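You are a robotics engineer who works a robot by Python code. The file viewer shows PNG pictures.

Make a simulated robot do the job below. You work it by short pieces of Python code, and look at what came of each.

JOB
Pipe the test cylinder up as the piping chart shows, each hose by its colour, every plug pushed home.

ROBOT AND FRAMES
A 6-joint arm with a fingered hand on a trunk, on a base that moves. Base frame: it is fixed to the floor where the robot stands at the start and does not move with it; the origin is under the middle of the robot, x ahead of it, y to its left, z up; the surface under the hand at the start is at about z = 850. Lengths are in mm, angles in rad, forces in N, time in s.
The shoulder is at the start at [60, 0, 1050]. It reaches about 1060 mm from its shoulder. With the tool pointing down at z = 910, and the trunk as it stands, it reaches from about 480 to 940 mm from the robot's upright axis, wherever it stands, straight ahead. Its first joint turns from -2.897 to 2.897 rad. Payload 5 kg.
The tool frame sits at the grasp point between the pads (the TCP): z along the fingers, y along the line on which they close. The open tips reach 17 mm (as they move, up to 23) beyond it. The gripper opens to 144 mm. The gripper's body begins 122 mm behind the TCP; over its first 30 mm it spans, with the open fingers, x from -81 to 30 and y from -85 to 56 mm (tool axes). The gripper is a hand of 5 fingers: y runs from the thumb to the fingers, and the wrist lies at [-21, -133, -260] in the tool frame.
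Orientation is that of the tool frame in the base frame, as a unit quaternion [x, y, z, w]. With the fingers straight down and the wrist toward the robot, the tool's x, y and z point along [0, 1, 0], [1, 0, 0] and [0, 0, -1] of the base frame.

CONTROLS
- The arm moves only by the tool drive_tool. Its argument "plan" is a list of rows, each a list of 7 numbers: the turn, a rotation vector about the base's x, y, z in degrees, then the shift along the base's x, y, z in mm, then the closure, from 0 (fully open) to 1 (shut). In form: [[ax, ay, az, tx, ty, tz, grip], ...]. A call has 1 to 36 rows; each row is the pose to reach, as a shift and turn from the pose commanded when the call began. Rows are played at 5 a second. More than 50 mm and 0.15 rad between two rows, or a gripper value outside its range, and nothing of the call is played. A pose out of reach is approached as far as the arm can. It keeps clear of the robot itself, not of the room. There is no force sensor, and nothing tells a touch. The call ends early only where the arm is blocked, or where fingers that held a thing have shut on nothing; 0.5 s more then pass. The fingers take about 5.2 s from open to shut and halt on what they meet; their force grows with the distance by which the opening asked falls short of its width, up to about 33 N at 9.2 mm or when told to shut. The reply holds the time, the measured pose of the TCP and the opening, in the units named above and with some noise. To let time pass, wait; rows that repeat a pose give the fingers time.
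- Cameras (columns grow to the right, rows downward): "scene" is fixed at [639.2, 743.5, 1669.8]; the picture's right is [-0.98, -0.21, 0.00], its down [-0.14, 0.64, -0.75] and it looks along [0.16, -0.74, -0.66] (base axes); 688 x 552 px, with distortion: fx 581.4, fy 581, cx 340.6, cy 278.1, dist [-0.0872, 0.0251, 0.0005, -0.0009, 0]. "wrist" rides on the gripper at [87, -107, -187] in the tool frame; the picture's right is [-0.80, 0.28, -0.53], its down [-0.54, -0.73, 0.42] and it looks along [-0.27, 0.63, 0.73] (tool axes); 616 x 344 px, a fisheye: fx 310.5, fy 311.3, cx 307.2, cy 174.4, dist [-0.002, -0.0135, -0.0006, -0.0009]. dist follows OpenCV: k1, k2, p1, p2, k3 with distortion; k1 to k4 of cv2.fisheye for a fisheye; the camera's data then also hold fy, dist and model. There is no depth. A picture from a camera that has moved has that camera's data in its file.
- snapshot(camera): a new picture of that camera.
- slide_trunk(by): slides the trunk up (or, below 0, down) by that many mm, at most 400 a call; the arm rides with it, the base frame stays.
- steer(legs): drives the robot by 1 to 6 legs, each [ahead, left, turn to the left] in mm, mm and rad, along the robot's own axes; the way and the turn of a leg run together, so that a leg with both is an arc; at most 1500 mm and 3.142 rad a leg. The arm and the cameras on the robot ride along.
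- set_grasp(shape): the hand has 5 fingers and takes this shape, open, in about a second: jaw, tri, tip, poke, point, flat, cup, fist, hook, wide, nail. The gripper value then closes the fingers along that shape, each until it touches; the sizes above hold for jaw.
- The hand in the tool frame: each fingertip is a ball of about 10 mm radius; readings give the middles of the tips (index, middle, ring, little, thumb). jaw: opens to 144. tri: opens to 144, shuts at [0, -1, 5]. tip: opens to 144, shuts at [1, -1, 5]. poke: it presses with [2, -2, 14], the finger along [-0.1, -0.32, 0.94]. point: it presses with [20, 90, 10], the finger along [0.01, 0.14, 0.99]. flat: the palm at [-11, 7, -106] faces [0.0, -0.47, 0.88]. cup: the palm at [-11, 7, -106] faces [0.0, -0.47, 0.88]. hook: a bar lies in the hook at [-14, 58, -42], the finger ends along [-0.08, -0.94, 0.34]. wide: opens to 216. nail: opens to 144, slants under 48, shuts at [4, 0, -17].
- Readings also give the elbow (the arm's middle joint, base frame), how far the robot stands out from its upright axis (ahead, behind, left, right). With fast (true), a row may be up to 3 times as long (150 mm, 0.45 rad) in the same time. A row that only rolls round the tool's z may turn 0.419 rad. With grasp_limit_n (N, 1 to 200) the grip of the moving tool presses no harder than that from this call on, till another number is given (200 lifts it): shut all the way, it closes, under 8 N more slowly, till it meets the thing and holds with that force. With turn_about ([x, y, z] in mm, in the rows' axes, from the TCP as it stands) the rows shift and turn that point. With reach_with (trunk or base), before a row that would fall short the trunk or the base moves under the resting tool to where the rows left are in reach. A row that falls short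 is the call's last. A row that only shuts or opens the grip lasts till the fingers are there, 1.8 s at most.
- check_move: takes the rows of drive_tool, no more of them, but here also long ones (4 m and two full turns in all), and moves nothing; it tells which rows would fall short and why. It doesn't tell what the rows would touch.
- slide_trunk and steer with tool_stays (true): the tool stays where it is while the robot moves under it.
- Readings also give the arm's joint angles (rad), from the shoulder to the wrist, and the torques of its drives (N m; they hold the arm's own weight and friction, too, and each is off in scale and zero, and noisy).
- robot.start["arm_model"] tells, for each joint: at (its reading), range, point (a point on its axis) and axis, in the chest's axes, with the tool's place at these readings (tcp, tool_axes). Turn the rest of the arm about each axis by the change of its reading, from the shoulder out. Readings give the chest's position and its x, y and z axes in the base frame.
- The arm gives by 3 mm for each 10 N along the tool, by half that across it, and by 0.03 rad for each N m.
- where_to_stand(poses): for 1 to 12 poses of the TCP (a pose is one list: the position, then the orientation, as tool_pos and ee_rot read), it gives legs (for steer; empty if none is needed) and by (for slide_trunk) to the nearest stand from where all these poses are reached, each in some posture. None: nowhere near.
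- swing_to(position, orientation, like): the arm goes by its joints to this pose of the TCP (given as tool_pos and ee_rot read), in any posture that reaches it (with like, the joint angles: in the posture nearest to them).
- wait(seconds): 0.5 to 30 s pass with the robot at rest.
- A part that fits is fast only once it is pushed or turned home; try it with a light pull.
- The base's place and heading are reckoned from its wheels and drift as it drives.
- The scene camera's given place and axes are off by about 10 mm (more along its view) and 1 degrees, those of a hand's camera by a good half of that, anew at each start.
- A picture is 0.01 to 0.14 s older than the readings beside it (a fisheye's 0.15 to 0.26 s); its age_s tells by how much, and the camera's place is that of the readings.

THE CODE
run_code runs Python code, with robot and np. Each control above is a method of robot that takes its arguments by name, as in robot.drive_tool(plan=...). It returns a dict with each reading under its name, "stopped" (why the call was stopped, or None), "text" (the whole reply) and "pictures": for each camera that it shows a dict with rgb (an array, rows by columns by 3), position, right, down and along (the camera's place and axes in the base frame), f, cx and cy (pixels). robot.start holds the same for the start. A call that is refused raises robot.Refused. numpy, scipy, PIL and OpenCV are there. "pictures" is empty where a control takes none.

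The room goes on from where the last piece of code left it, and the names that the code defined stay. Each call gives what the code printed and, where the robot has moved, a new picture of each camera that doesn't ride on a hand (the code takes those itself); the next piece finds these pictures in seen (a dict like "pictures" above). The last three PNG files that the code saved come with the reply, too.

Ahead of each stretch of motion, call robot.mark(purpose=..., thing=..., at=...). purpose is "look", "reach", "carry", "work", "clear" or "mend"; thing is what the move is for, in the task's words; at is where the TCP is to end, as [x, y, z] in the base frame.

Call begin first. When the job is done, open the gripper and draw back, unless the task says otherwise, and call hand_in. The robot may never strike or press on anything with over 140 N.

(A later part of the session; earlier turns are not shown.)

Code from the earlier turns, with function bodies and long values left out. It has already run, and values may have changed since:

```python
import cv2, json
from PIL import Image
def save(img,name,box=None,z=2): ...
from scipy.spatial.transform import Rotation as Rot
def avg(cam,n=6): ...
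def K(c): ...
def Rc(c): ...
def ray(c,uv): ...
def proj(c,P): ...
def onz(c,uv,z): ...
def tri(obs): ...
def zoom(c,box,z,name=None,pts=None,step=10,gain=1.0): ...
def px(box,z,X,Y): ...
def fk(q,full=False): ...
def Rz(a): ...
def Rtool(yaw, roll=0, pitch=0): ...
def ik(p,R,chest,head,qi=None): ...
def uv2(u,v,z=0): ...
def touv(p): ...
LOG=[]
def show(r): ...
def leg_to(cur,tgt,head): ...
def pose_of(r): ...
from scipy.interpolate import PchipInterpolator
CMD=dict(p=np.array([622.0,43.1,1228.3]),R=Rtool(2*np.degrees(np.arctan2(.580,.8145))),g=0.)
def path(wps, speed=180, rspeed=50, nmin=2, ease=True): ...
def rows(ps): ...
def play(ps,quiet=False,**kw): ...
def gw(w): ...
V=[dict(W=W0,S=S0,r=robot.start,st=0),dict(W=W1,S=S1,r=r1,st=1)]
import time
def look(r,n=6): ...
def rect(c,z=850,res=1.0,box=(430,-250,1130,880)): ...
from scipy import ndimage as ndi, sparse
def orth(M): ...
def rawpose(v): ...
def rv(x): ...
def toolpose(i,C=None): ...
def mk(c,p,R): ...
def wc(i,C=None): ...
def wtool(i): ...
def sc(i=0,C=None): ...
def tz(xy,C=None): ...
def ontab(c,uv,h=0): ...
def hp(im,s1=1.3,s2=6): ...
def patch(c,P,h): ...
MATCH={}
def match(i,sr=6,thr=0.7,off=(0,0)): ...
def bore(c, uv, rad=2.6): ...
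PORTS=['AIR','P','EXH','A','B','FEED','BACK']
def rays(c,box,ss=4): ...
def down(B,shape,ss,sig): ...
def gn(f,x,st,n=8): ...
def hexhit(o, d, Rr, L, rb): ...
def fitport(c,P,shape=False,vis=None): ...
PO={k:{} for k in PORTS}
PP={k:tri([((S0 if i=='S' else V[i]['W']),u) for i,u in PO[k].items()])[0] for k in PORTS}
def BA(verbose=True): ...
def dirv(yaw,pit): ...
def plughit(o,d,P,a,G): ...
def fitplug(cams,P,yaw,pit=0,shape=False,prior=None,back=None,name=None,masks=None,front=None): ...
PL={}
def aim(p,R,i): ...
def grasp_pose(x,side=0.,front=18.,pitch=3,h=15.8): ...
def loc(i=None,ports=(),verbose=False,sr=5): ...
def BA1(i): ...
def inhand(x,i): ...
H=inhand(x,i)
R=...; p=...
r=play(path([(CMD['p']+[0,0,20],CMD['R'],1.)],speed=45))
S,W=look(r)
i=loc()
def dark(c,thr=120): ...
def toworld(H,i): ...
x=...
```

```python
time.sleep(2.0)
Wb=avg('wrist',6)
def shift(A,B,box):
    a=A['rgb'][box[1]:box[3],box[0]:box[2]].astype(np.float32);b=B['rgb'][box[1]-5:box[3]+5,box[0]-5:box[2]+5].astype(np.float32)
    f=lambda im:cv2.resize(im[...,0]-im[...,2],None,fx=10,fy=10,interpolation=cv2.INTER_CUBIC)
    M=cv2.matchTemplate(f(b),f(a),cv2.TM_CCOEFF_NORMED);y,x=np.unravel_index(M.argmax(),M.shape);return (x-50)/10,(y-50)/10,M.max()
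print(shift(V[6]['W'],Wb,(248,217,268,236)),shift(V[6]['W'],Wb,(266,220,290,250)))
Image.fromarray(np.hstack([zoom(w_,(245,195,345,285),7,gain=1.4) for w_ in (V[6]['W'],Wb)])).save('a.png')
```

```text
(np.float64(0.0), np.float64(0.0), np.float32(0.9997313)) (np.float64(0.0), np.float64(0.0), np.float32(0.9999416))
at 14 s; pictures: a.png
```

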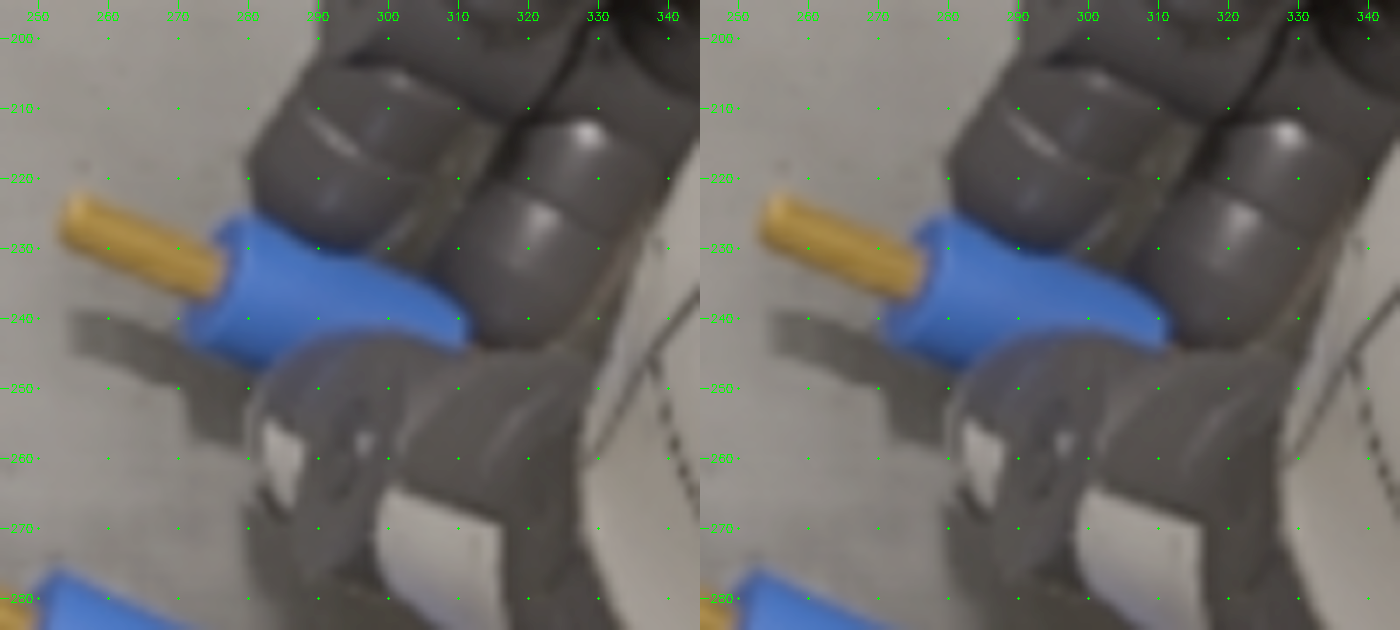

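```python
H=inhand(x,6);print(H)
Pm=np.array([PP[k] for k in PORTS]);dl=np.linalg.svd(Pm-Pm.mean(0))[2][0];dl*=np.sign(dl[1]);PYAW=np.degrees(np.arctan2(dl[1],dl[0]))-90;print(PYAW);NN=dirv(PYAW,0)
def tool_for(H,P,yaw=None,pit=0,roll=0):
    yaw=PYAW if yaw is None else yaw
    Rh=Rot.from_euler('ZY',[H[3],-H[4]],degrees=True).as_matrix();R=Rtool(yaw,roll,pit)@Rh.T;return np.array(P)-R@H[:3],R
def sim(ps,r=None,every=1):
    r=r or LOG[-1];q=np.array(r['joint angles']);ch=np.array(r['chest position']);ax=r['chest axes'][0];hd=np.degrees(np.arctan2(ax[1],ax[0]))
    for n,(p,R,g) in enumerate(ps):
        q2,e=ik(p,R,ch,hd,q)
        if n%every==0 or n==len(ps)-1 or e>.5: print(n,touv(p).round(),q2,round(e,1),np.abs(q2-q).max().round(2))
        q=q2
p,R=tool_for(H,PP['P']-NN*100+[0,0,4])
ps=path([(uv2(600,455,935),Rtool(80,0,3),1.),(uv2(700,500,930),Rtool(20,0,3),1.),(p,R,1.)],speed=150,rspeed=45)
sim(ps);print(robot.check_move(plan=rows(ps))['text'])
```

```text
[19.25 -1.97 12.47 -7.75  1.57]
-19.93926861600694
0 [541. 427. 897.] [ 0.75 -0.12  0.    2.44  0.56  1.07 -2.19] 0.0 0.11
1 [555. 434. 909.] [ 0.71 -0.17  0.    2.45  0.6   1.01 -2.04] 0.0 0.15
2 [571. 441. 922.] [ 0.65 -0.22  0.    2.45  0.62  0.92 -1.85] 0.0 0.19
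3 [588. 449. 932.] [ 0.57 -0.26  0.    2.46  0.63  0.8  -1.62] 0.0 0.23
4 [605. 457. 935.] [ 0.48 -0.28  0.    2.47  0.62  0.65 -1.35] 0.0 0.27
5 [621. 465. 935.] [ 0.38 -0.29  0.    2.48  0.52  0.49 -0.98] 0.0 0.37
6 [637. 473. 934.] [ 0.28 -0.28  0.    2.47  0.2   0.37 -0.41] 0.0 0.57
7 [652. 480. 934.] [ 0.17 -0.25  0.    2.45 -0.33  0.35  0.33] 0.0 0.74
8 [667. 487. 933.] [ 0.07 -0.2   0.    2.41 -0.75  0.45  0.89] 0.0 0.56
9 [682. 493. 931.] [-0.02 -0.13  0.    2.35 -0.96  0.6   1.2 ] 0.0 0.31
10 [697. 499. 930.] [-0.08 -0.06  0.    2.27 -1.05  0.76  1.38] 0.0 0.18
11 [711. 504. 929.] [-0.13  0.03  0.    2.18 -1.09  0.92  1.49] 0.0 0.15
12 [724. 508. 927.] [-0.16  0.12  0.    2.09 -1.1   1.06  1.57] 0.0 0.14
13 [737. 511. 925.] [-0.18  0.2   0.    1.99 -1.1   1.19  1.62] 0.0 0.13
14 [748. 514. 922.] [-0.19  0.27  0.    1.89 -1.1   1.31  1.66] 0.0 0.12
15 [758. 516. 920.] [-0.2   0.34  0.    1.8  -1.1   1.41  1.68] 0.0 0.1
16 [766. 518. 918.] [-0.2   0.4   0.    1.72 -1.09  1.5   1.7 ] 0.0 0.09
17 [772. 519. 917.] [-0.19  0.45  0.    1.66 -1.09  1.57  1.71] 0.0 0.07
every row is in reach
fingertips at the last pose, as now bent (base frame): [[905.0, 219.0, 913.0], [882.0, 230.0, 912.0], [870.0, 262.0, 1005.0], [856.0, 270.0, 1013.0], [907.0, 249.0, 913.0]]
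at 14 s; pictures: scene
```

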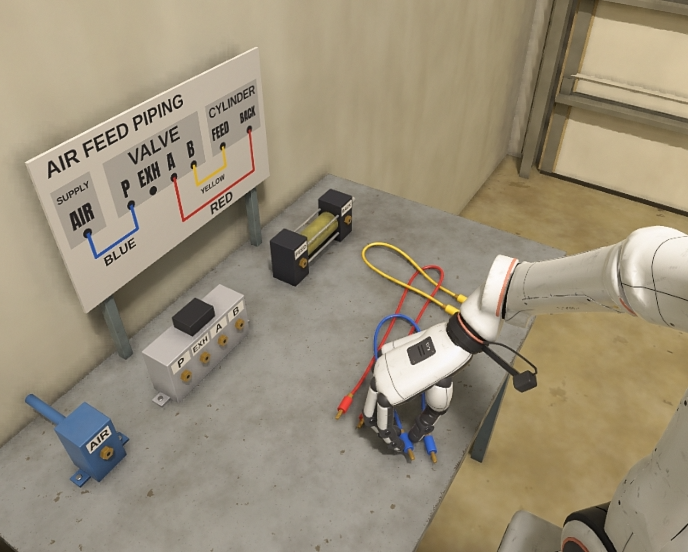

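```python
p,R=tool_for(H,PP['P']-NN*62)
ps=path([(uv2(630,470,945),Rtool(95,0,3),1.),(uv2(740,512,945),Rtool(45,0,3),1.),(p,R,1.)],speed=130,rspeed=38)
sim(ps,every=3)
r=play(ps);S,W=look(r);i=loc(ports=['P','EXH','A']);save(W['rgb'],'w.png')
print(shift(V[6]['W'],W,(248,217,268,236)),shift(V[6]['W'],W,(266,220,290,250)))
u=proj(sc(i),PP['P']-NN*50)[0]
Image.fromarray(np.hstack([zoom(W,(235,185,345,295),7,gain=1.4),zoom(S,np.r_[u-55,u+55],7,gain=1.4)])).save('a.png')
```

```text
0 [540. 426. 895.] [ 0.75 -0.1   0.    2.42  0.54  1.1  -2.24] 0.0 0.06
3 [582. 448. 926.] [ 0.63 -0.14  0.    2.38  0.57  1.02 -1.98] 0.0 0.1
6 [632. 471. 945.] [ 0.48 -0.14  0.    2.32  0.6   0.85 -1.65] 0.0 0.11
9 [688. 493. 945.] [ 0.26 -0.13  0.    2.31  0.43  0.46 -0.82] 0.0 0.36
12 [736. 510. 945.] [ 0.04 -0.04  0.    2.21 -0.6   0.44  0.67] 0.0 0.45
15 [766. 519. 942.] [-0.11  0.11  0.    2.05 -1.    0.8   1.28] 0.0 0.13
18 [791. 523. 932.] [-0.17  0.29  0.    1.84 -1.08  1.15  1.5 ] 0.0 0.11
21 [805. 522. 921.] [-0.19  0.44  0.    1.65 -1.1   1.42  1.6 ] 0.0 0.08
24 [810. 518. 913.] [-0.18  0.55  0.    1.51 -1.11  1.61  1.66] 0.0 0.05
stopped stopped in row 5: the held thing left the tool; the commanded pose is now the measured one
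time 14.9
tool_pos [697.3, 232.8, 926.7]
ee_rot [0.627, 0.779, 0.015, -0.021]
grip_width 0.2
fingertips [[12.1, 6.7, 6.9], [-13.2, 8.2, 4.7], [-35.3, -9.9, -79.3], [-52.4, -12.3, -88.0], [-0.3, -6.8, 3.4]]
joint angles [0.616, -0.154, 0.0, 2.379, 0.564, 1.016, -1.962]
joint torques [0.69, -11.49, 0.02, -16.35, 2.3, 0.95, -0.14]
robot x, y, heading [321.5, 458.3, -0.33]
chest position [324.2, 462.6, 1049.7]
cmd [935.73 222.95 912.71]
STOPPED time: 14.9
tool_pos: [697.3, 232.8, 926.7]
ee_rot: [0.627, 0.779, 0.015, -0.021]
grip_width: 0.2
shape: tri
fingertips: [[12.1, 6.7, 6.9], [-13.2, 8.2, 4.7], [-35.3, -9.9, -79.3], [-52.4, -12.3, -88.0], [-0.3, -6.8, 3.4]]
joint angles: [0.616, -0.154, 0.0, 2.379, 0.564, 1.016, -1.962]
joint torques: [0.69, -11.49, 0.02, -16.35, 2.3, 0.95, -0.14]
elbow: [370.5, 454.9, 1404.9]
joints allow a turn about the tool's z of: [0.524, -1.222]
trunk travel left (down, up): [-459.0, 131.0]
robot x, y, heading: [321.5, 458.3, -0.33]
stands out: [506.0, 319.0, 319.0, 319.0]
chest position: [324.2, 462.6, 1049.7]
chest axes: [[0.9456, -0.3253, -0.0003], [0.3253, 0.9456, -0.0002], [0.0003, 0.0, 1.0]]
stopped in row 5: the held thing left the tool; the commanded pose is now the measured one
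view 7
7 4 [4.34 1.66] [0.21 0.2 ]
7 68 [-0.14  0.5 ] [0.47 0.38]
port P [411.65 104.54] [ 2.62 -4.3 ] 8.7
port EXH [425.92 130.18] [-0.22  1.1 ] 15.5
port A [441.38 157.2 ] [0.21 5.11] 12.4
dv [-3.66 -1.29 -0.55 -0.02  0.2   0.31] true [693.62 231.52 926.28] [578.9  446.75 926.28] ypr [102.67  -2.97   0.42]
(np.float64(-0.4), np.float64(-5.0), np.float32(0.11561956)) (np.float64(2.3), np.float64(-5.0), np.float32(0.57859355))
at 15 s; pictures: scene, ports.png, w.png, a.png
```

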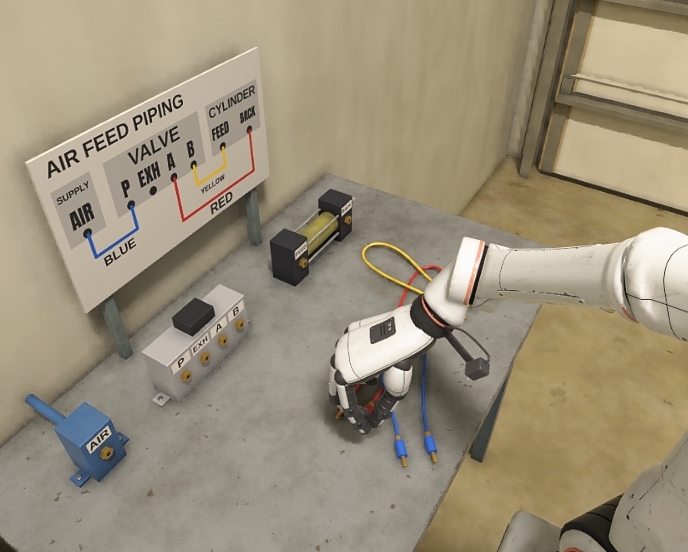

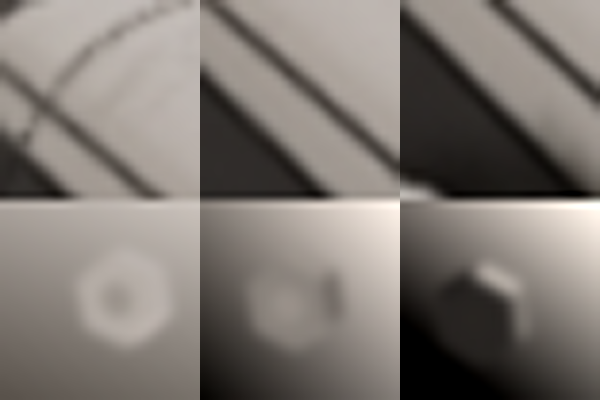

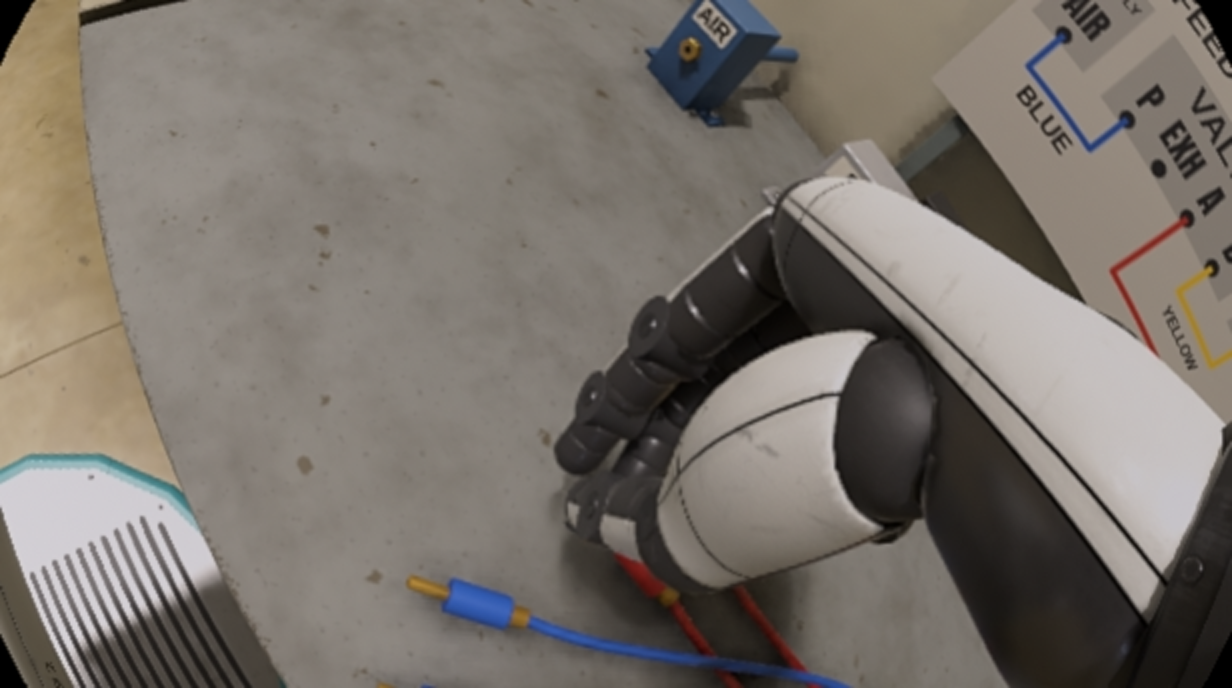

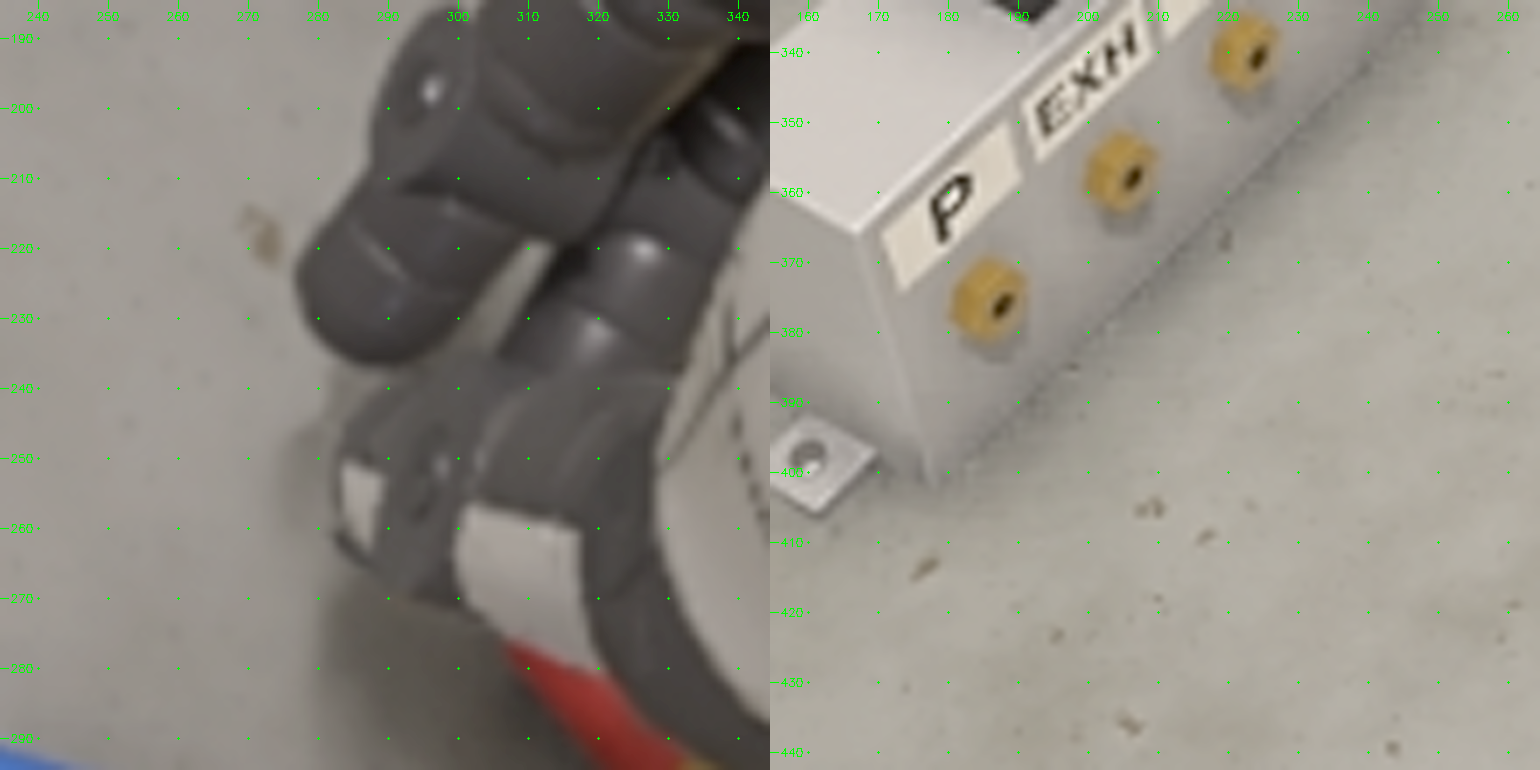

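```python
for k in PO: PO[k].pop(7,None)
MATCH.pop(7,None)
def play(ps,quiet=False,**kw):
    r=robot.drive_tool(plan=rows(ps),**kw)
    CMD.update(p=np.array(ps[-1][0]),R=ps[-1][1],g=ps[-1][2])
    if r['stopped']:
        print('STOPPED',r['stopped']);p,R=pose_of(r);CMD.update(p=p,R=R)
    r['cmd']=dict(CMD);LOG.append(r)
    if not quiet:
        p,R=pose_of(r);print('t',r['time'],'pos',p,'err(uvz)',touv(p-CMD['p']),'rot',Rot.from_matrix(R@CMD['R'].T).as_rotvec(degrees=True),'w',r['grip_width']);print(' tips',[r['fingertips'][n] for n in (0,4)],'\n q',r['joint angles'],'tq',r['joint torques'])
    return r
def path(wps,speed=180,rspeed=50,nmin=2,ease=0.85):
    P=[CMD['p']]+[np.array(w[0],float) for w in wps];Rs=[CMD['R']]+[w[1] for w in wps];G=[CMD['g']]+[w[2] for w in wps]
    dR=[Rot.from_matrix(Rs[i+1]@Rs[i].T).as_rotvec() for i in range(len(wps))]
    dt=[max(np.linalg.norm(P[i+1]-P[i])/(wps[i][3] if len(wps[i])>3 else speed),np.degrees(np.linalg.norm(dR[i]))/rspeed,abs(G[i+1]-G[i])*4.6,0.02) for i in range(len(wps))]
    t=np.r_[0,np.cumsum(dt)];n=int(min(36,max(nmin,np.ceil(t[-1]*5*1.15))))
    s=np.arange(1,n+1)/n;s=(1-ease)*s+ease*(3*s*s-2*s**3)
    f=PchipInterpolator(t,np.array(P));out=[]
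    for x in s*t[-1]:
        i=min(np.searchsorted(t,x,side='right')-1,len(wps)-1);a=(x-t[i])/dt[i]
        out.append((f(x),Rot.from_rotvec(dR[i]*a).as_matrix()@Rs[i],G[i]+a*(G[i+1]-G[i])))
    return out
p,R=pose_of(r);CMD.update(p=p,R=R,g=1.)
cS=sc(7);t=ontab(cS,(405,466),8);c_=ontab(cS,(398,438),8);d=t-c_;d/=np.linalg.norm(d);x=np.r_[t-17*d,np.degrees(np.arctan2(d[1],d[0])),0]
flat=lambda x:[(x[2]-tz(x[:2])[0]-7.5)/.05,x[4]/.1]
for it in range(2): x=fitplug([cS],x[:3],x[3],0,prior=flat);print(x)
PL['B1']=x
tgt=x[:3]-20*dirv(x[3],0);tgt[2]=885
robot.mark(purpose='mend',thing='blue hose plug',at=[float(tgt[0]),float(tgt[1]),846.])
r=robot.set_grasp(shape='nail');show(r);CMD['g']=0.
ps=path([(tgt,Rtool(x[3]),gw(28))])
ps=[(p,R,min(gw(28),(n+1)/25)) for n,(p,R,g) in enumerate(ps)]
r=play(ps);S,W=look(r);i=loc();save(W['rgb'],'w.png');print(r['fingertips'])
zoom(S,(340,370,470,480),9,'a.png',gain=1.5);
```

```text
[637.92 246.2  858.48 110.46   0.01]
[638.12 246.25 858.5  110.1   -0.  ]
stopped None
time 15.8
tool_pos [697.6, 232.8, 926.4]
ee_rot [0.627, 0.779, 0.015, -0.021]
grip_width 133.8
fingertips [[4.5, 72.0, 6.7], [-14.5, -5.3, -65.0], [-35.3, -9.9, -79.3], [-51.3, -10.5, -88.1], [1.4, -74.1, 5.1]]
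joint angles [0.616, -0.154, 0.0, 2.381, 0.565, 1.014, -1.962]
joint torques [-0.32, -11.53, -0.35, -16.38, 2.31, 1.0, -0.26]
robot x, y, heading [321.5, 458.3, -0.33]
chest position [324.1, 462.5, 1049.7]
t 20.8 pos [645.6 228.8 886.6] err(uvz) [0.13 1.46 1.6 ] rot [-0.1  -0.35  0.26] w 28.3
 tips [[2.6, 24.3, -15.9], [2.5, -25.4, -16.9]] 
 q [0.761, -0.122, 0.0, 2.473, 0.579, 1.059, -2.323] tq [-0.91, -9.89, -0.46, -14.83, 2.01, 1.6, -0.1]
view 8
8 42 [2.06 1.09] [0.57 0.28]
8 42 [0.03 0.02] [0.22 0.17]
dv [-1.06 -0.6  -0.61 -0.21 -0.01 -0.03] true [644.37 228.03 885.83] [533.54 427.25 885.83] ypr [110.27   0.39  -0.16]
[[2.6, 24.3, -15.9], [-11.5, -5.2, -66.4], [-35.3, -9.9, -79.3], [-51.0, -12.0, -88.4], [2.5, -25.4, -16.9]]
at 21 s; pictures: scene, w.png, a.png
```

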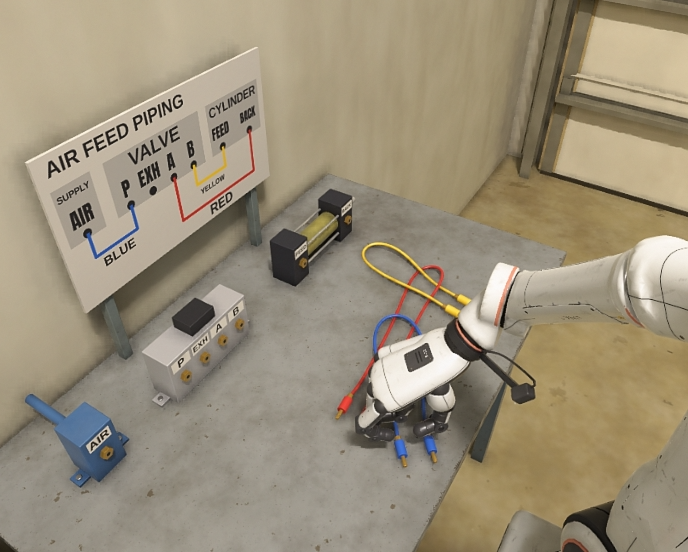

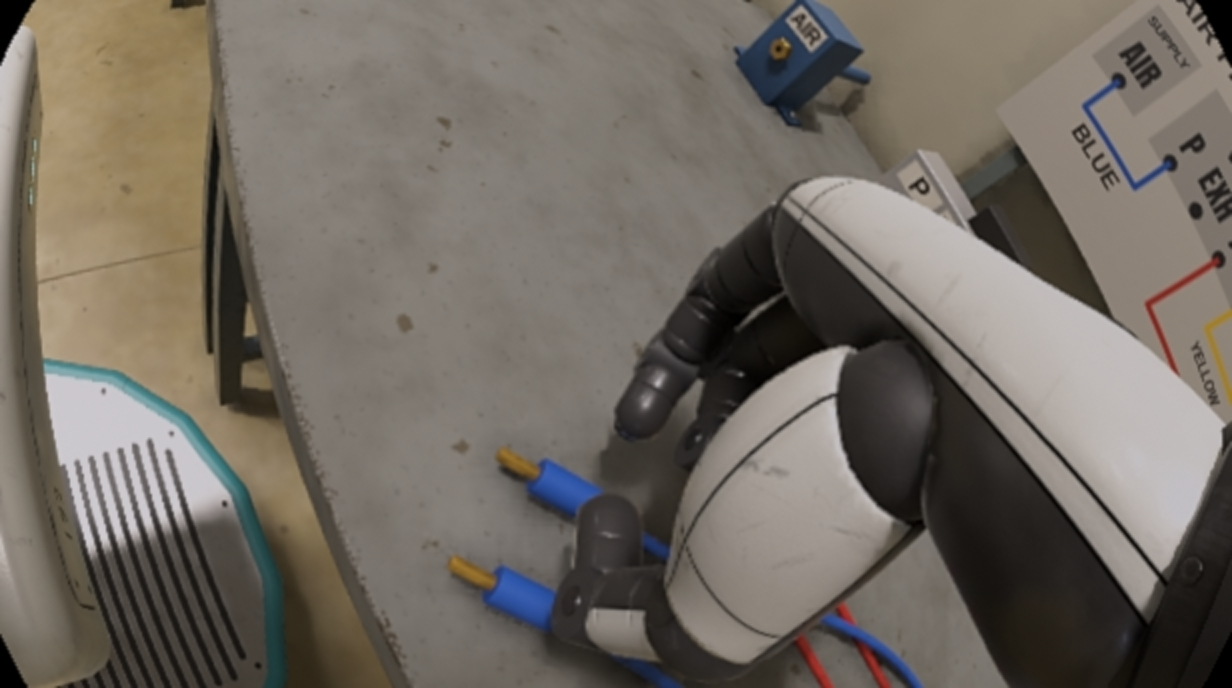

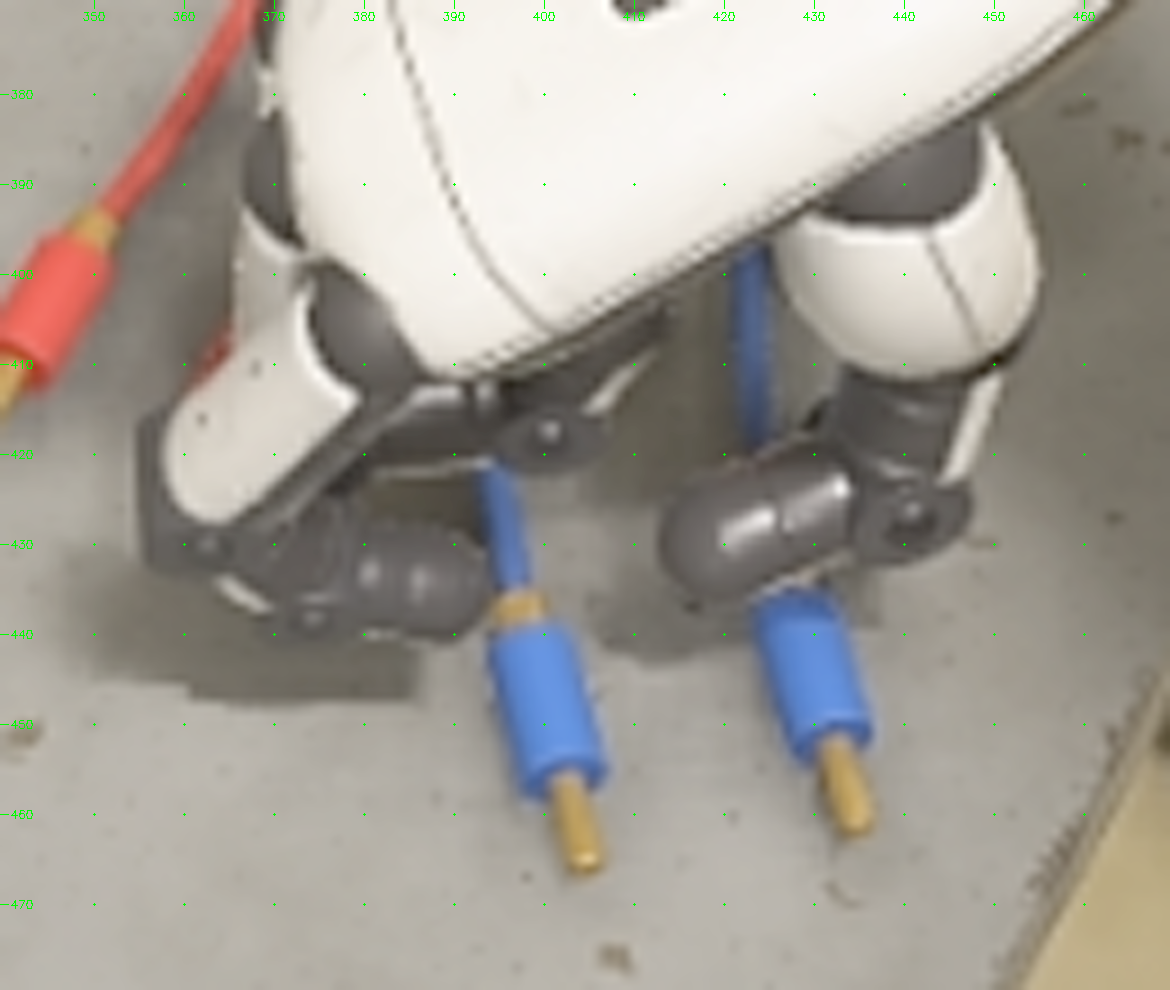

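```python
zoom(V[8]['W'],(265,110,385,340),5,'a.png',gain=1.9)
p,R=toolpose(8)
for n,us,uw in [('pip',(362.7,430.5),(351,133)),('dip',(374.2,438.3),(328,170)),('thumb ip',(441,426.7),(286,301)),('thumb',(419.5,429.5),(305,263)),('idx',(388.3,434.3),(319.5,206))]:
    P,e=tri([(sc(8),us),(wc(8),uw)]);print(n,R.T@(P-p),e)
for k in ['B1','B2']:
    x=PL[k];x=fitplug([sc(8),wc(8)],x[:3],x[3],0,prior=flat,back=[20,15]);PL[k]=x;print(k,x,inhand(x,8))
zoom(V[8]['W'],(295,185,345,235),16,'b.png',gain=1.9);
```

```text
pip [ 15.11  65.75 -53.92] [array([0. , 0.1]), array([0.2, 0. ])]
dip [ 12.26  46.94 -26.44] [array([-0.2, -0.6]), array([-1.1, -0.2])]
thumb ip [ 11.24 -57.89 -29.79] [array([0.1, 0.3]), array([0.9, 0.1])]
thumb [  3.8  -26.37 -20.24] [array([-0.1, -0.3]), array([-0.8, -0.1])]
idx [  3.66  22.33 -16.32] [array([0.1, 0.3]), array([0.6, 0.1])]
B1 [638.15 245.87 858.5  111.    -0.04] [19.08  0.27 27.2  -0.73 -0.35]
B2 [592.75 229.01 858.48 110.3   -0.05] [ 18.99 -48.16  27.09  -0.03  -0.34]
at 21 s; pictures: a.png, b.png
```

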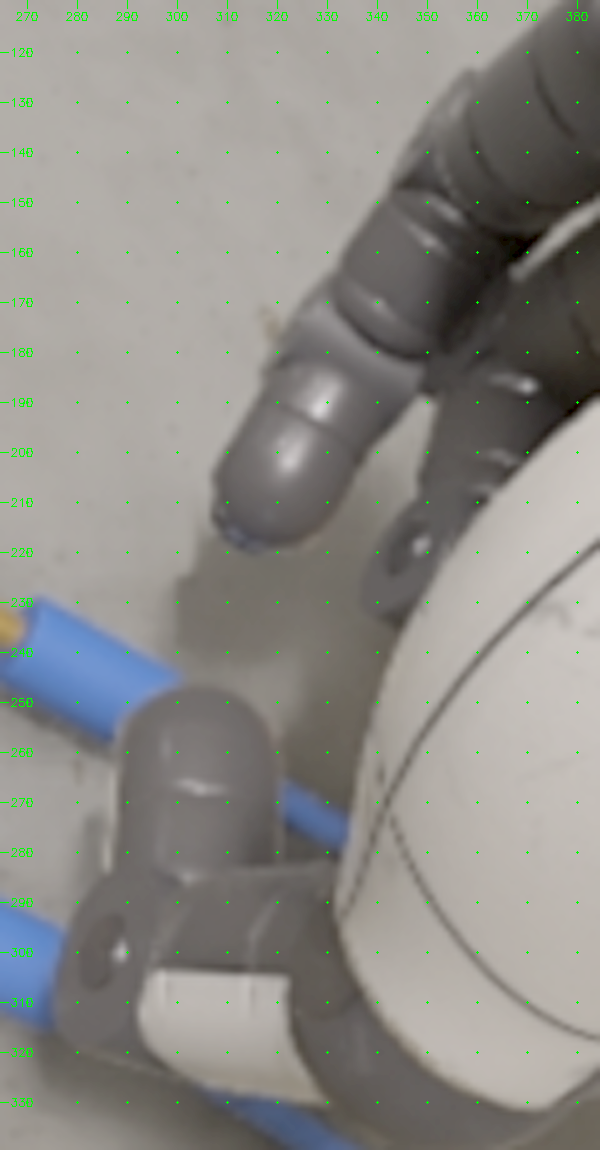

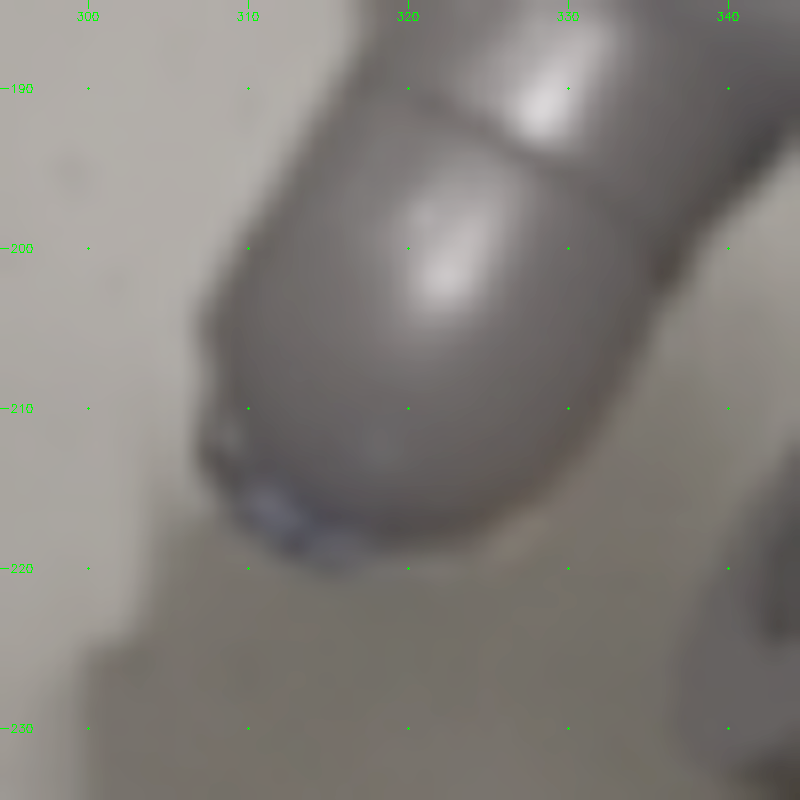

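```python
x=PL['B1'];Rp=Rtool(x[3]-2);c=x[:3]-18.5*Rp[:,0];c[2]=844.6
def A_(p): return aim(p,Rp,8)
wp=[A_(c+3*Rp[:,1]+[0,0,9])+(gw(27),60),A_(c+17*Rp[:,1])+(gw(23),25)]
robot.mark(purpose='reach',thing='blue hose plug',at=wp[-1][0].tolist())
r=play(path(wp),grasp_limit_n=5);S,W=look(r);i=loc()
def pair(i,P,z=7,h=55,name='a.png',gain=1.5):
    u=proj(sc(i),P)[0].round();w=proj(wc(i),P)[0].round();w[1]=min(w[1],344-h);u[1]=min(u[1],552-h)
    Image.fromarray(np.hstack([zoom(V[i]['W'],np.r_[w-h,w+h],z,gain=gain),zoom(V[i]['S'],np.r_[u-h,u+h],z,gain=gain)])).save(name)
pair(i,CMD['p']+[0,0,14])
```

```text
t 22.7 pos [660.3 233.8 848.3] err(uvz) [-0.69  0.24  4.53] rot [-0.62  1.06  0.14] w 22.8
 tips [[2.8, 22.2, -15.1], [3.1, -24.0, -17.9]] 
 q [0.686, -0.028, 0.0, 2.485, 0.702, 0.911, -2.309] tq [-0.69, -8.98, 0.16, -9.72, 1.25, 0.32, -0.49]
view 9
9 40 [0.22 0.22] [0.4  0.27]
9 40 [0.01 0.02] [0.21 0.12]
dv [-0.35 -0.51  0.23 -0.04 -0.06  0.1 ] true [660.08 233.34 848.76] [546.63 437.44 848.76] ypr [108.99  -0.12   1.28]
at 23 s; pictures: scene, a.png
```

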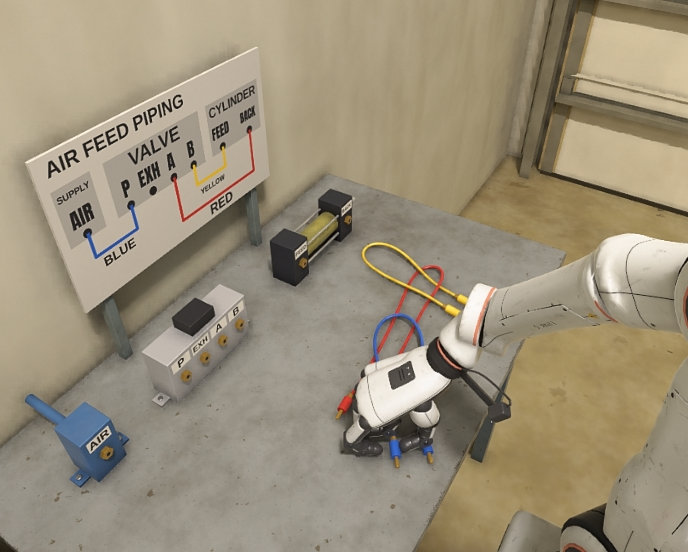

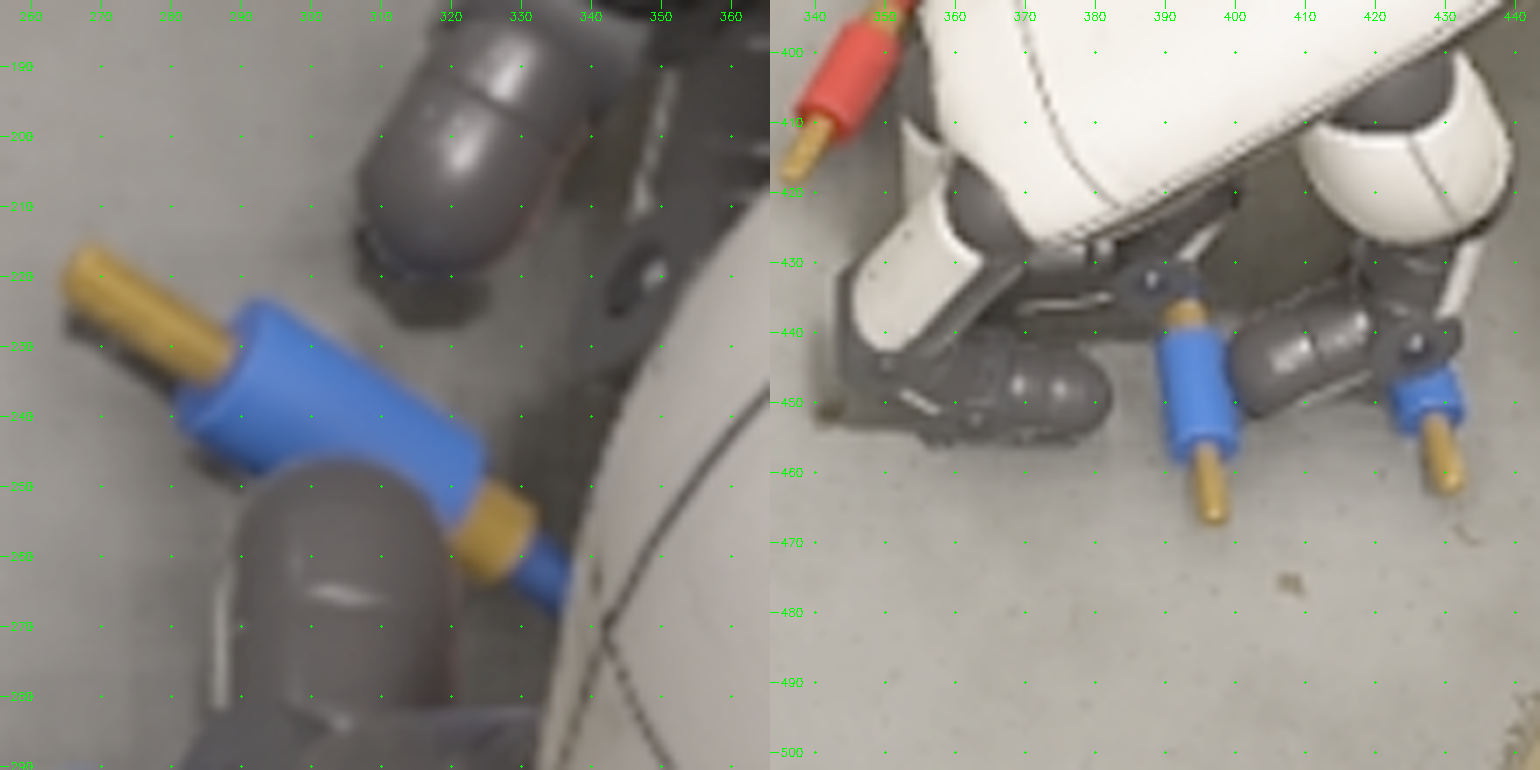

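```python
ey=Rp[:,1];p0=CMD['p'].copy();R=Rz(-6)@CMD['R']
wp=[(p0+[0,0,6.5],CMD['R'],gw(23),30),(p0+16*ey+[0,0,6],R,gw(23),35),(p0+21*ey+[0,0,.5],R,gw(23),20)]
robot.mark(purpose='mend',thing='blue hose plug',at=wp[-1][0].tolist())
r=play(path(wp),grasp_limit_n=5);S,W=look(r);i=loc();pair(i,CMD['p']+[0,0,14])
```

```text
t 24.4 pos [681.1 241.4 844.2] err(uvz) [-0.05  1.27 -0.07] rot [-0.06  0.11  0.08] w 23.0
 tips [[2.8, 22.2, -15.1], [2.7, -22.4, -17.7]] 
 q [0.63, -0.042, 0.0, 2.519, 0.834, 0.813, -2.239] tq [-0.37, -11.1, -0.1, -13.75, 1.79, 1.44, -0.26]
view 10
10 42 [-0.75  0.03] [1.13 0.39]
10 45 [0.01 0.02] [0.23 0.18]
dv [-1.07 -0.45  1.54 -0.12 -0.11  0.02] true [679.91 241.   845.95] [562.84 451.2  845.95] ypr [102.97  -0.24   0.21]
at 24 s; pictures: scene, a.png
```

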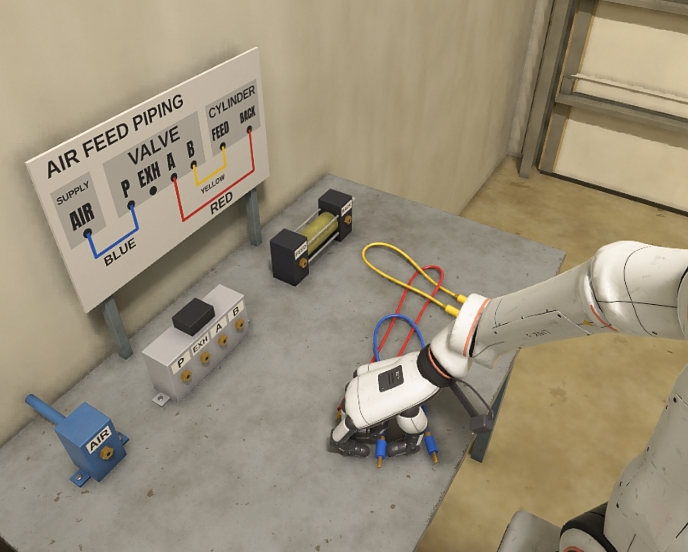

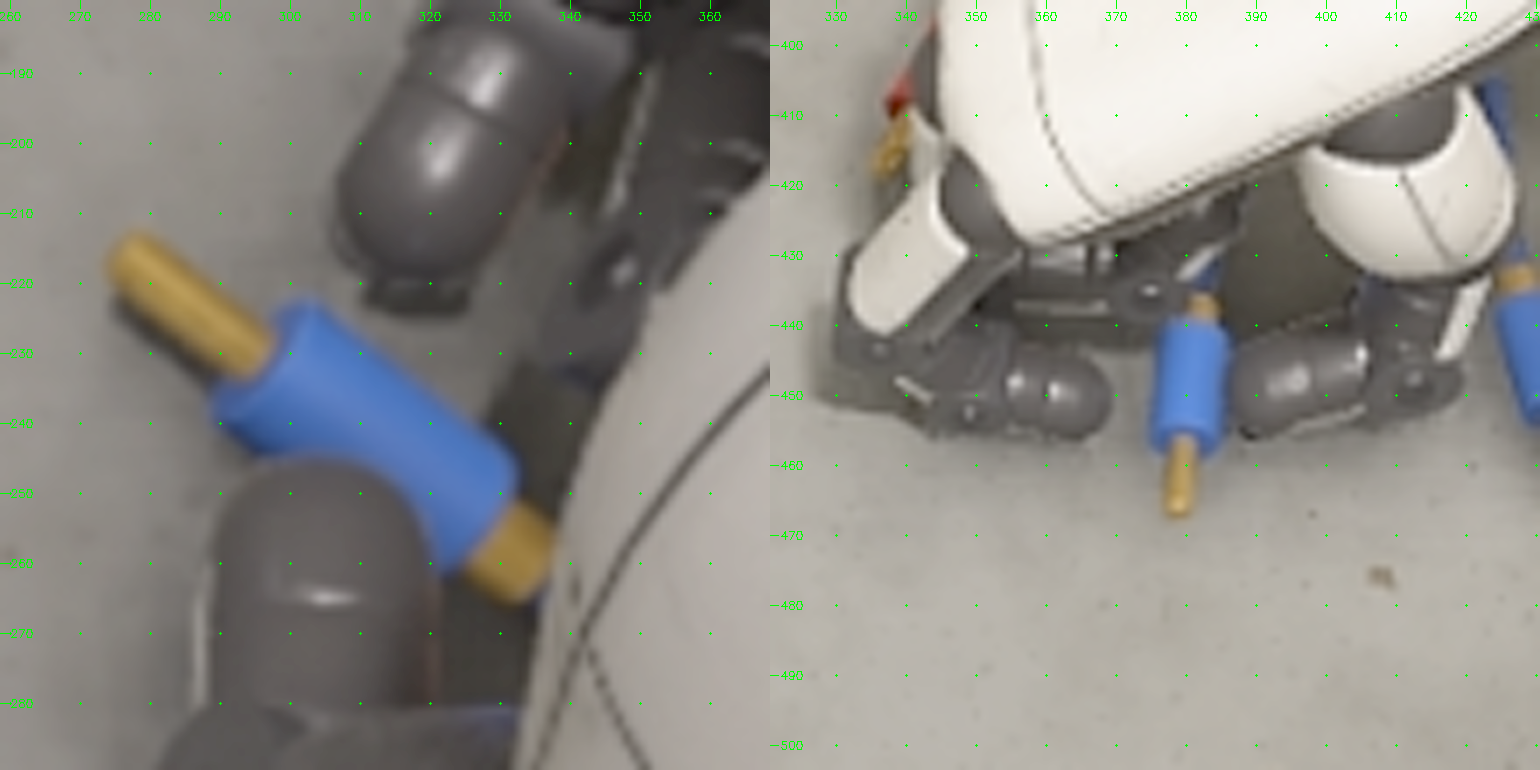

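```python
def plug_from(c,t,cc,h=7.5):
    t=ontab(c,t,h);c_=ontab(c,cc,h);d=t-c_;d/=np.linalg.norm(d);return np.r_[t-17*d,np.degrees(np.arctan2(d[1],d[0])),0]
x=plug_from(sc(i),(378.7,466.5),(382.3,437.7))
for it in range(2): x=fitplug([sc(i)],x[:3],x[3],0,prior=flat,back=[26]);print(x,inhand(x,i))
Rp=Rtool(x[3]);c=x[:3]-18.5*Rp[:,0];c[2]=842.8
OFF=np.array([0.3,1.2,0])
robot.mark(purpose='reach',thing='blue hose plug',at=c.tolist())
ps=path([(c-OFF,Rp,gw(23))],speed=20,rspeed=25);ps+=[(c-OFF,Rp,1.)]
r=play(ps,grasp_limit_n=5);S,W=look(r);i=loc();pair(i,CMD['p']+[0,0,14])
```

```text
[672.98 254.54 858.48  93.96   0.  ] [ 14.8   -3.76 -12.45   9.01   0.2 ]
[673.03 254.55 858.48  93.79   0.  ] [ 14.8   -3.71 -12.46   9.18   0.2 ]
t 25.7 pos [677.2 235.8 845.2] err(uvz) [2.77 1.92 2.4 ] rot [0.24 0.09 1.96] w 14.0
 tips [[4.3, 16.3, -15.9], [3.4, -18.2, -17.9]] 
 q [0.642, -0.079, 0.0, 2.562, 0.918, 0.737, -2.18] tq [-0.46, -10.33, -0.3, -13.92, 1.36, 1.07, -0.19]
view 11
11 50 [2.26 0.51] [0.34 0.26]
11 50 [ 0.01 -0.01] [0.22 0.17]
dv [-1.66 -0.53 -0.47 -0.15 -0.08  0.04] true [675.3  235.13 844.84] [560.41 444.13 844.84] ypr [95.78 -0.1   0.03]
at 26 s; pictures: scene, a.png
```

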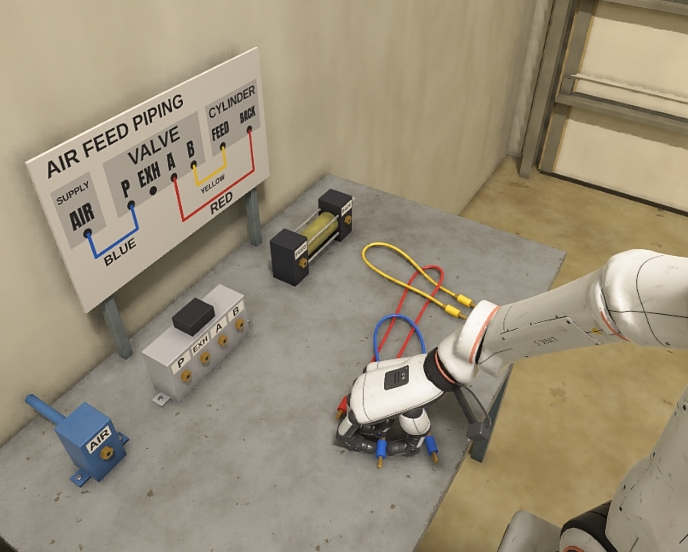

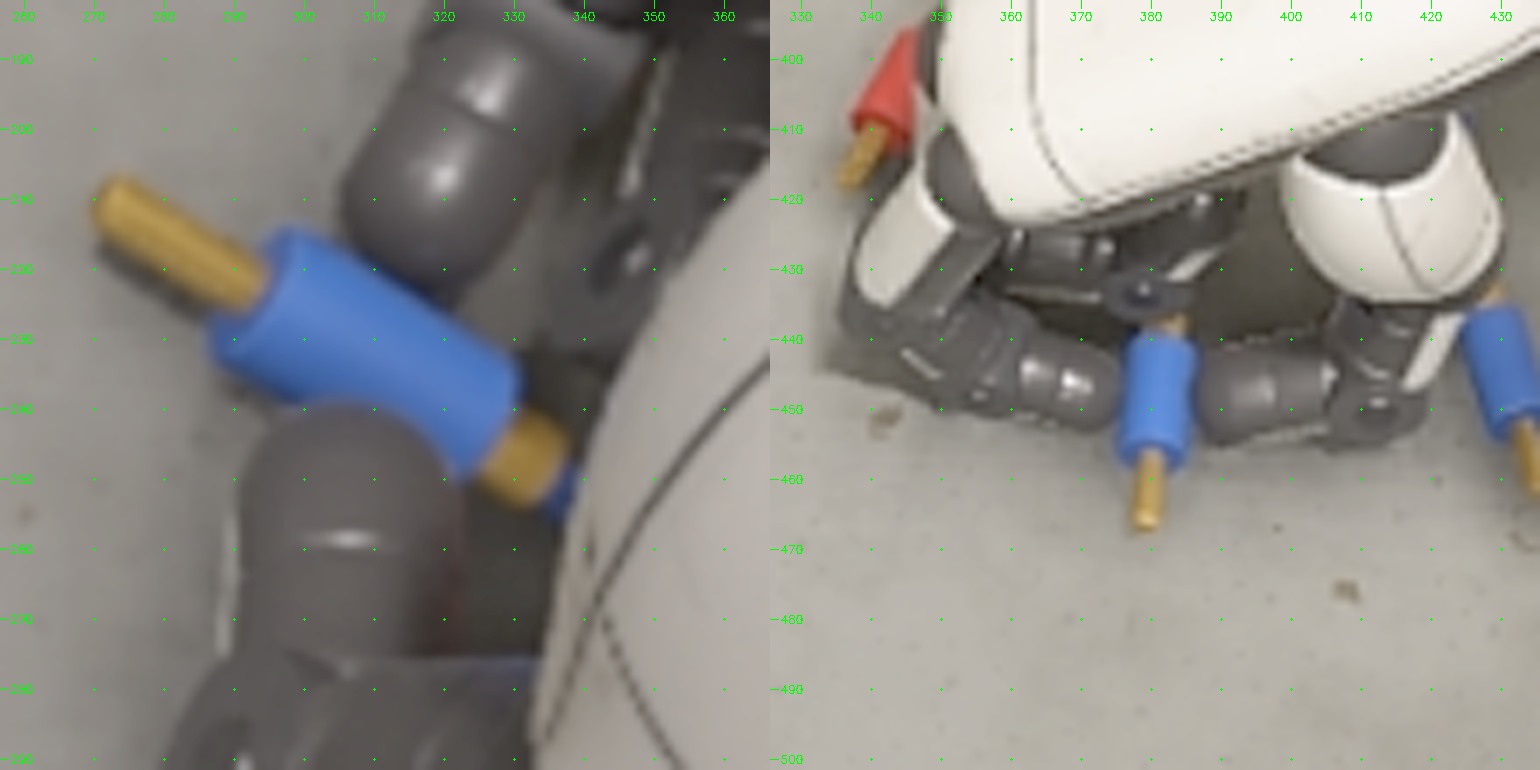

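```python
print(r['text'][-300:])
x=fitplug([sc(i),wc(i)],x[:3],x[3],0,back=[28,36],masks=[None,dark(wc(i))]);H=inhand(x,i);print(x,H);iG=i
robot.mark(purpose='carry',thing='blue hose plug to port P',at=(PP['P']+uv2(-45,0,-13)).tolist())
r=play(path([(CMD['p']+uv2(12,3,26),Rz(2)@CMD['R'],1.)],speed=35));S,W=look(r);i=loc();pair(i,CMD['p']+[0,0,14])
x=toworld(H,i);x=fitplug([sc(i),wc(i)],x[:3],x[3],x[4],back=[28,36],masks=[None,dark(wc(i))],name='fit.png');print(x,inhand(x,i))
def slip(a,b,H):
    c=wtool(a);out=[]
    for s in (15,0,-30):
        u=proj(c,H[:3]+s*dirv(H[3],H[4]))[0].round().astype(int);out.append(shift(V[a]['W'],V[b]['W'],(u[0]-8,u[1]-8,u[0]+9,u[1]+9)))
    print('px shift tip/front/collar',np.array(out,float).round(2).tolist())
slip(iG,i,H)
```

```text
a turn about the tool's z of: [0.0, -1.222]
trunk travel left (down, up): [-459.0, 131.0]
robot x, y, heading: [321.5, 458.3, -0.33]
stands out: [479.0, 319.0, 319.0, 319.0]
chest position: [324.1, 462.6, 1049.7]
chest axes: [[0.9456, -0.3253, -0.0002], [0.3253, 0.9456, -0.0001], [0.0003, 0.0, 1.0]]
[672.66 253.79 858.24  94.68  -0.02] [ 18.85  -0.75 -13.36   1.1    0.12]
t 27.1 pos [688.4 234.5 871.7] err(uvz) [1.77 1.38 2.9 ] rot [0.47 0.35 1.91] w 9.9
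 tips [[4.5, 14.9, -15.5], [3.0, -16.7, -18.7]] 
 q [0.611, -0.11, 0.0, 2.505, 0.792, 0.792, -2.063] tq [0.22, -10.81, -0.01, -15.15, 2.01, 1.28, -0.27]
view 12
12 61 [1.5  0.01] [0.68 0.41]
12 61 [0.01 0.01] [0.26 0.22]
dv [ 0.11  0.03 -0.93 -0.15 -0.    0.07] true [688.57 234.52 870.61] [573.14 447.92 870.61] ypr [97.82 -0.32  0.31]
[684.93 253.26 884.06  96.59   2.32] [ 19.14  -1.13 -13.34   1.22  -2.01]
px shift tip/front/collar [[-0.1, 0.1, 1.0], [-0.4, 0.3, 1.0], [-0.4, -0.4, 0.99]]
at 27 s; pictures: scene, a.png, fit.png
```

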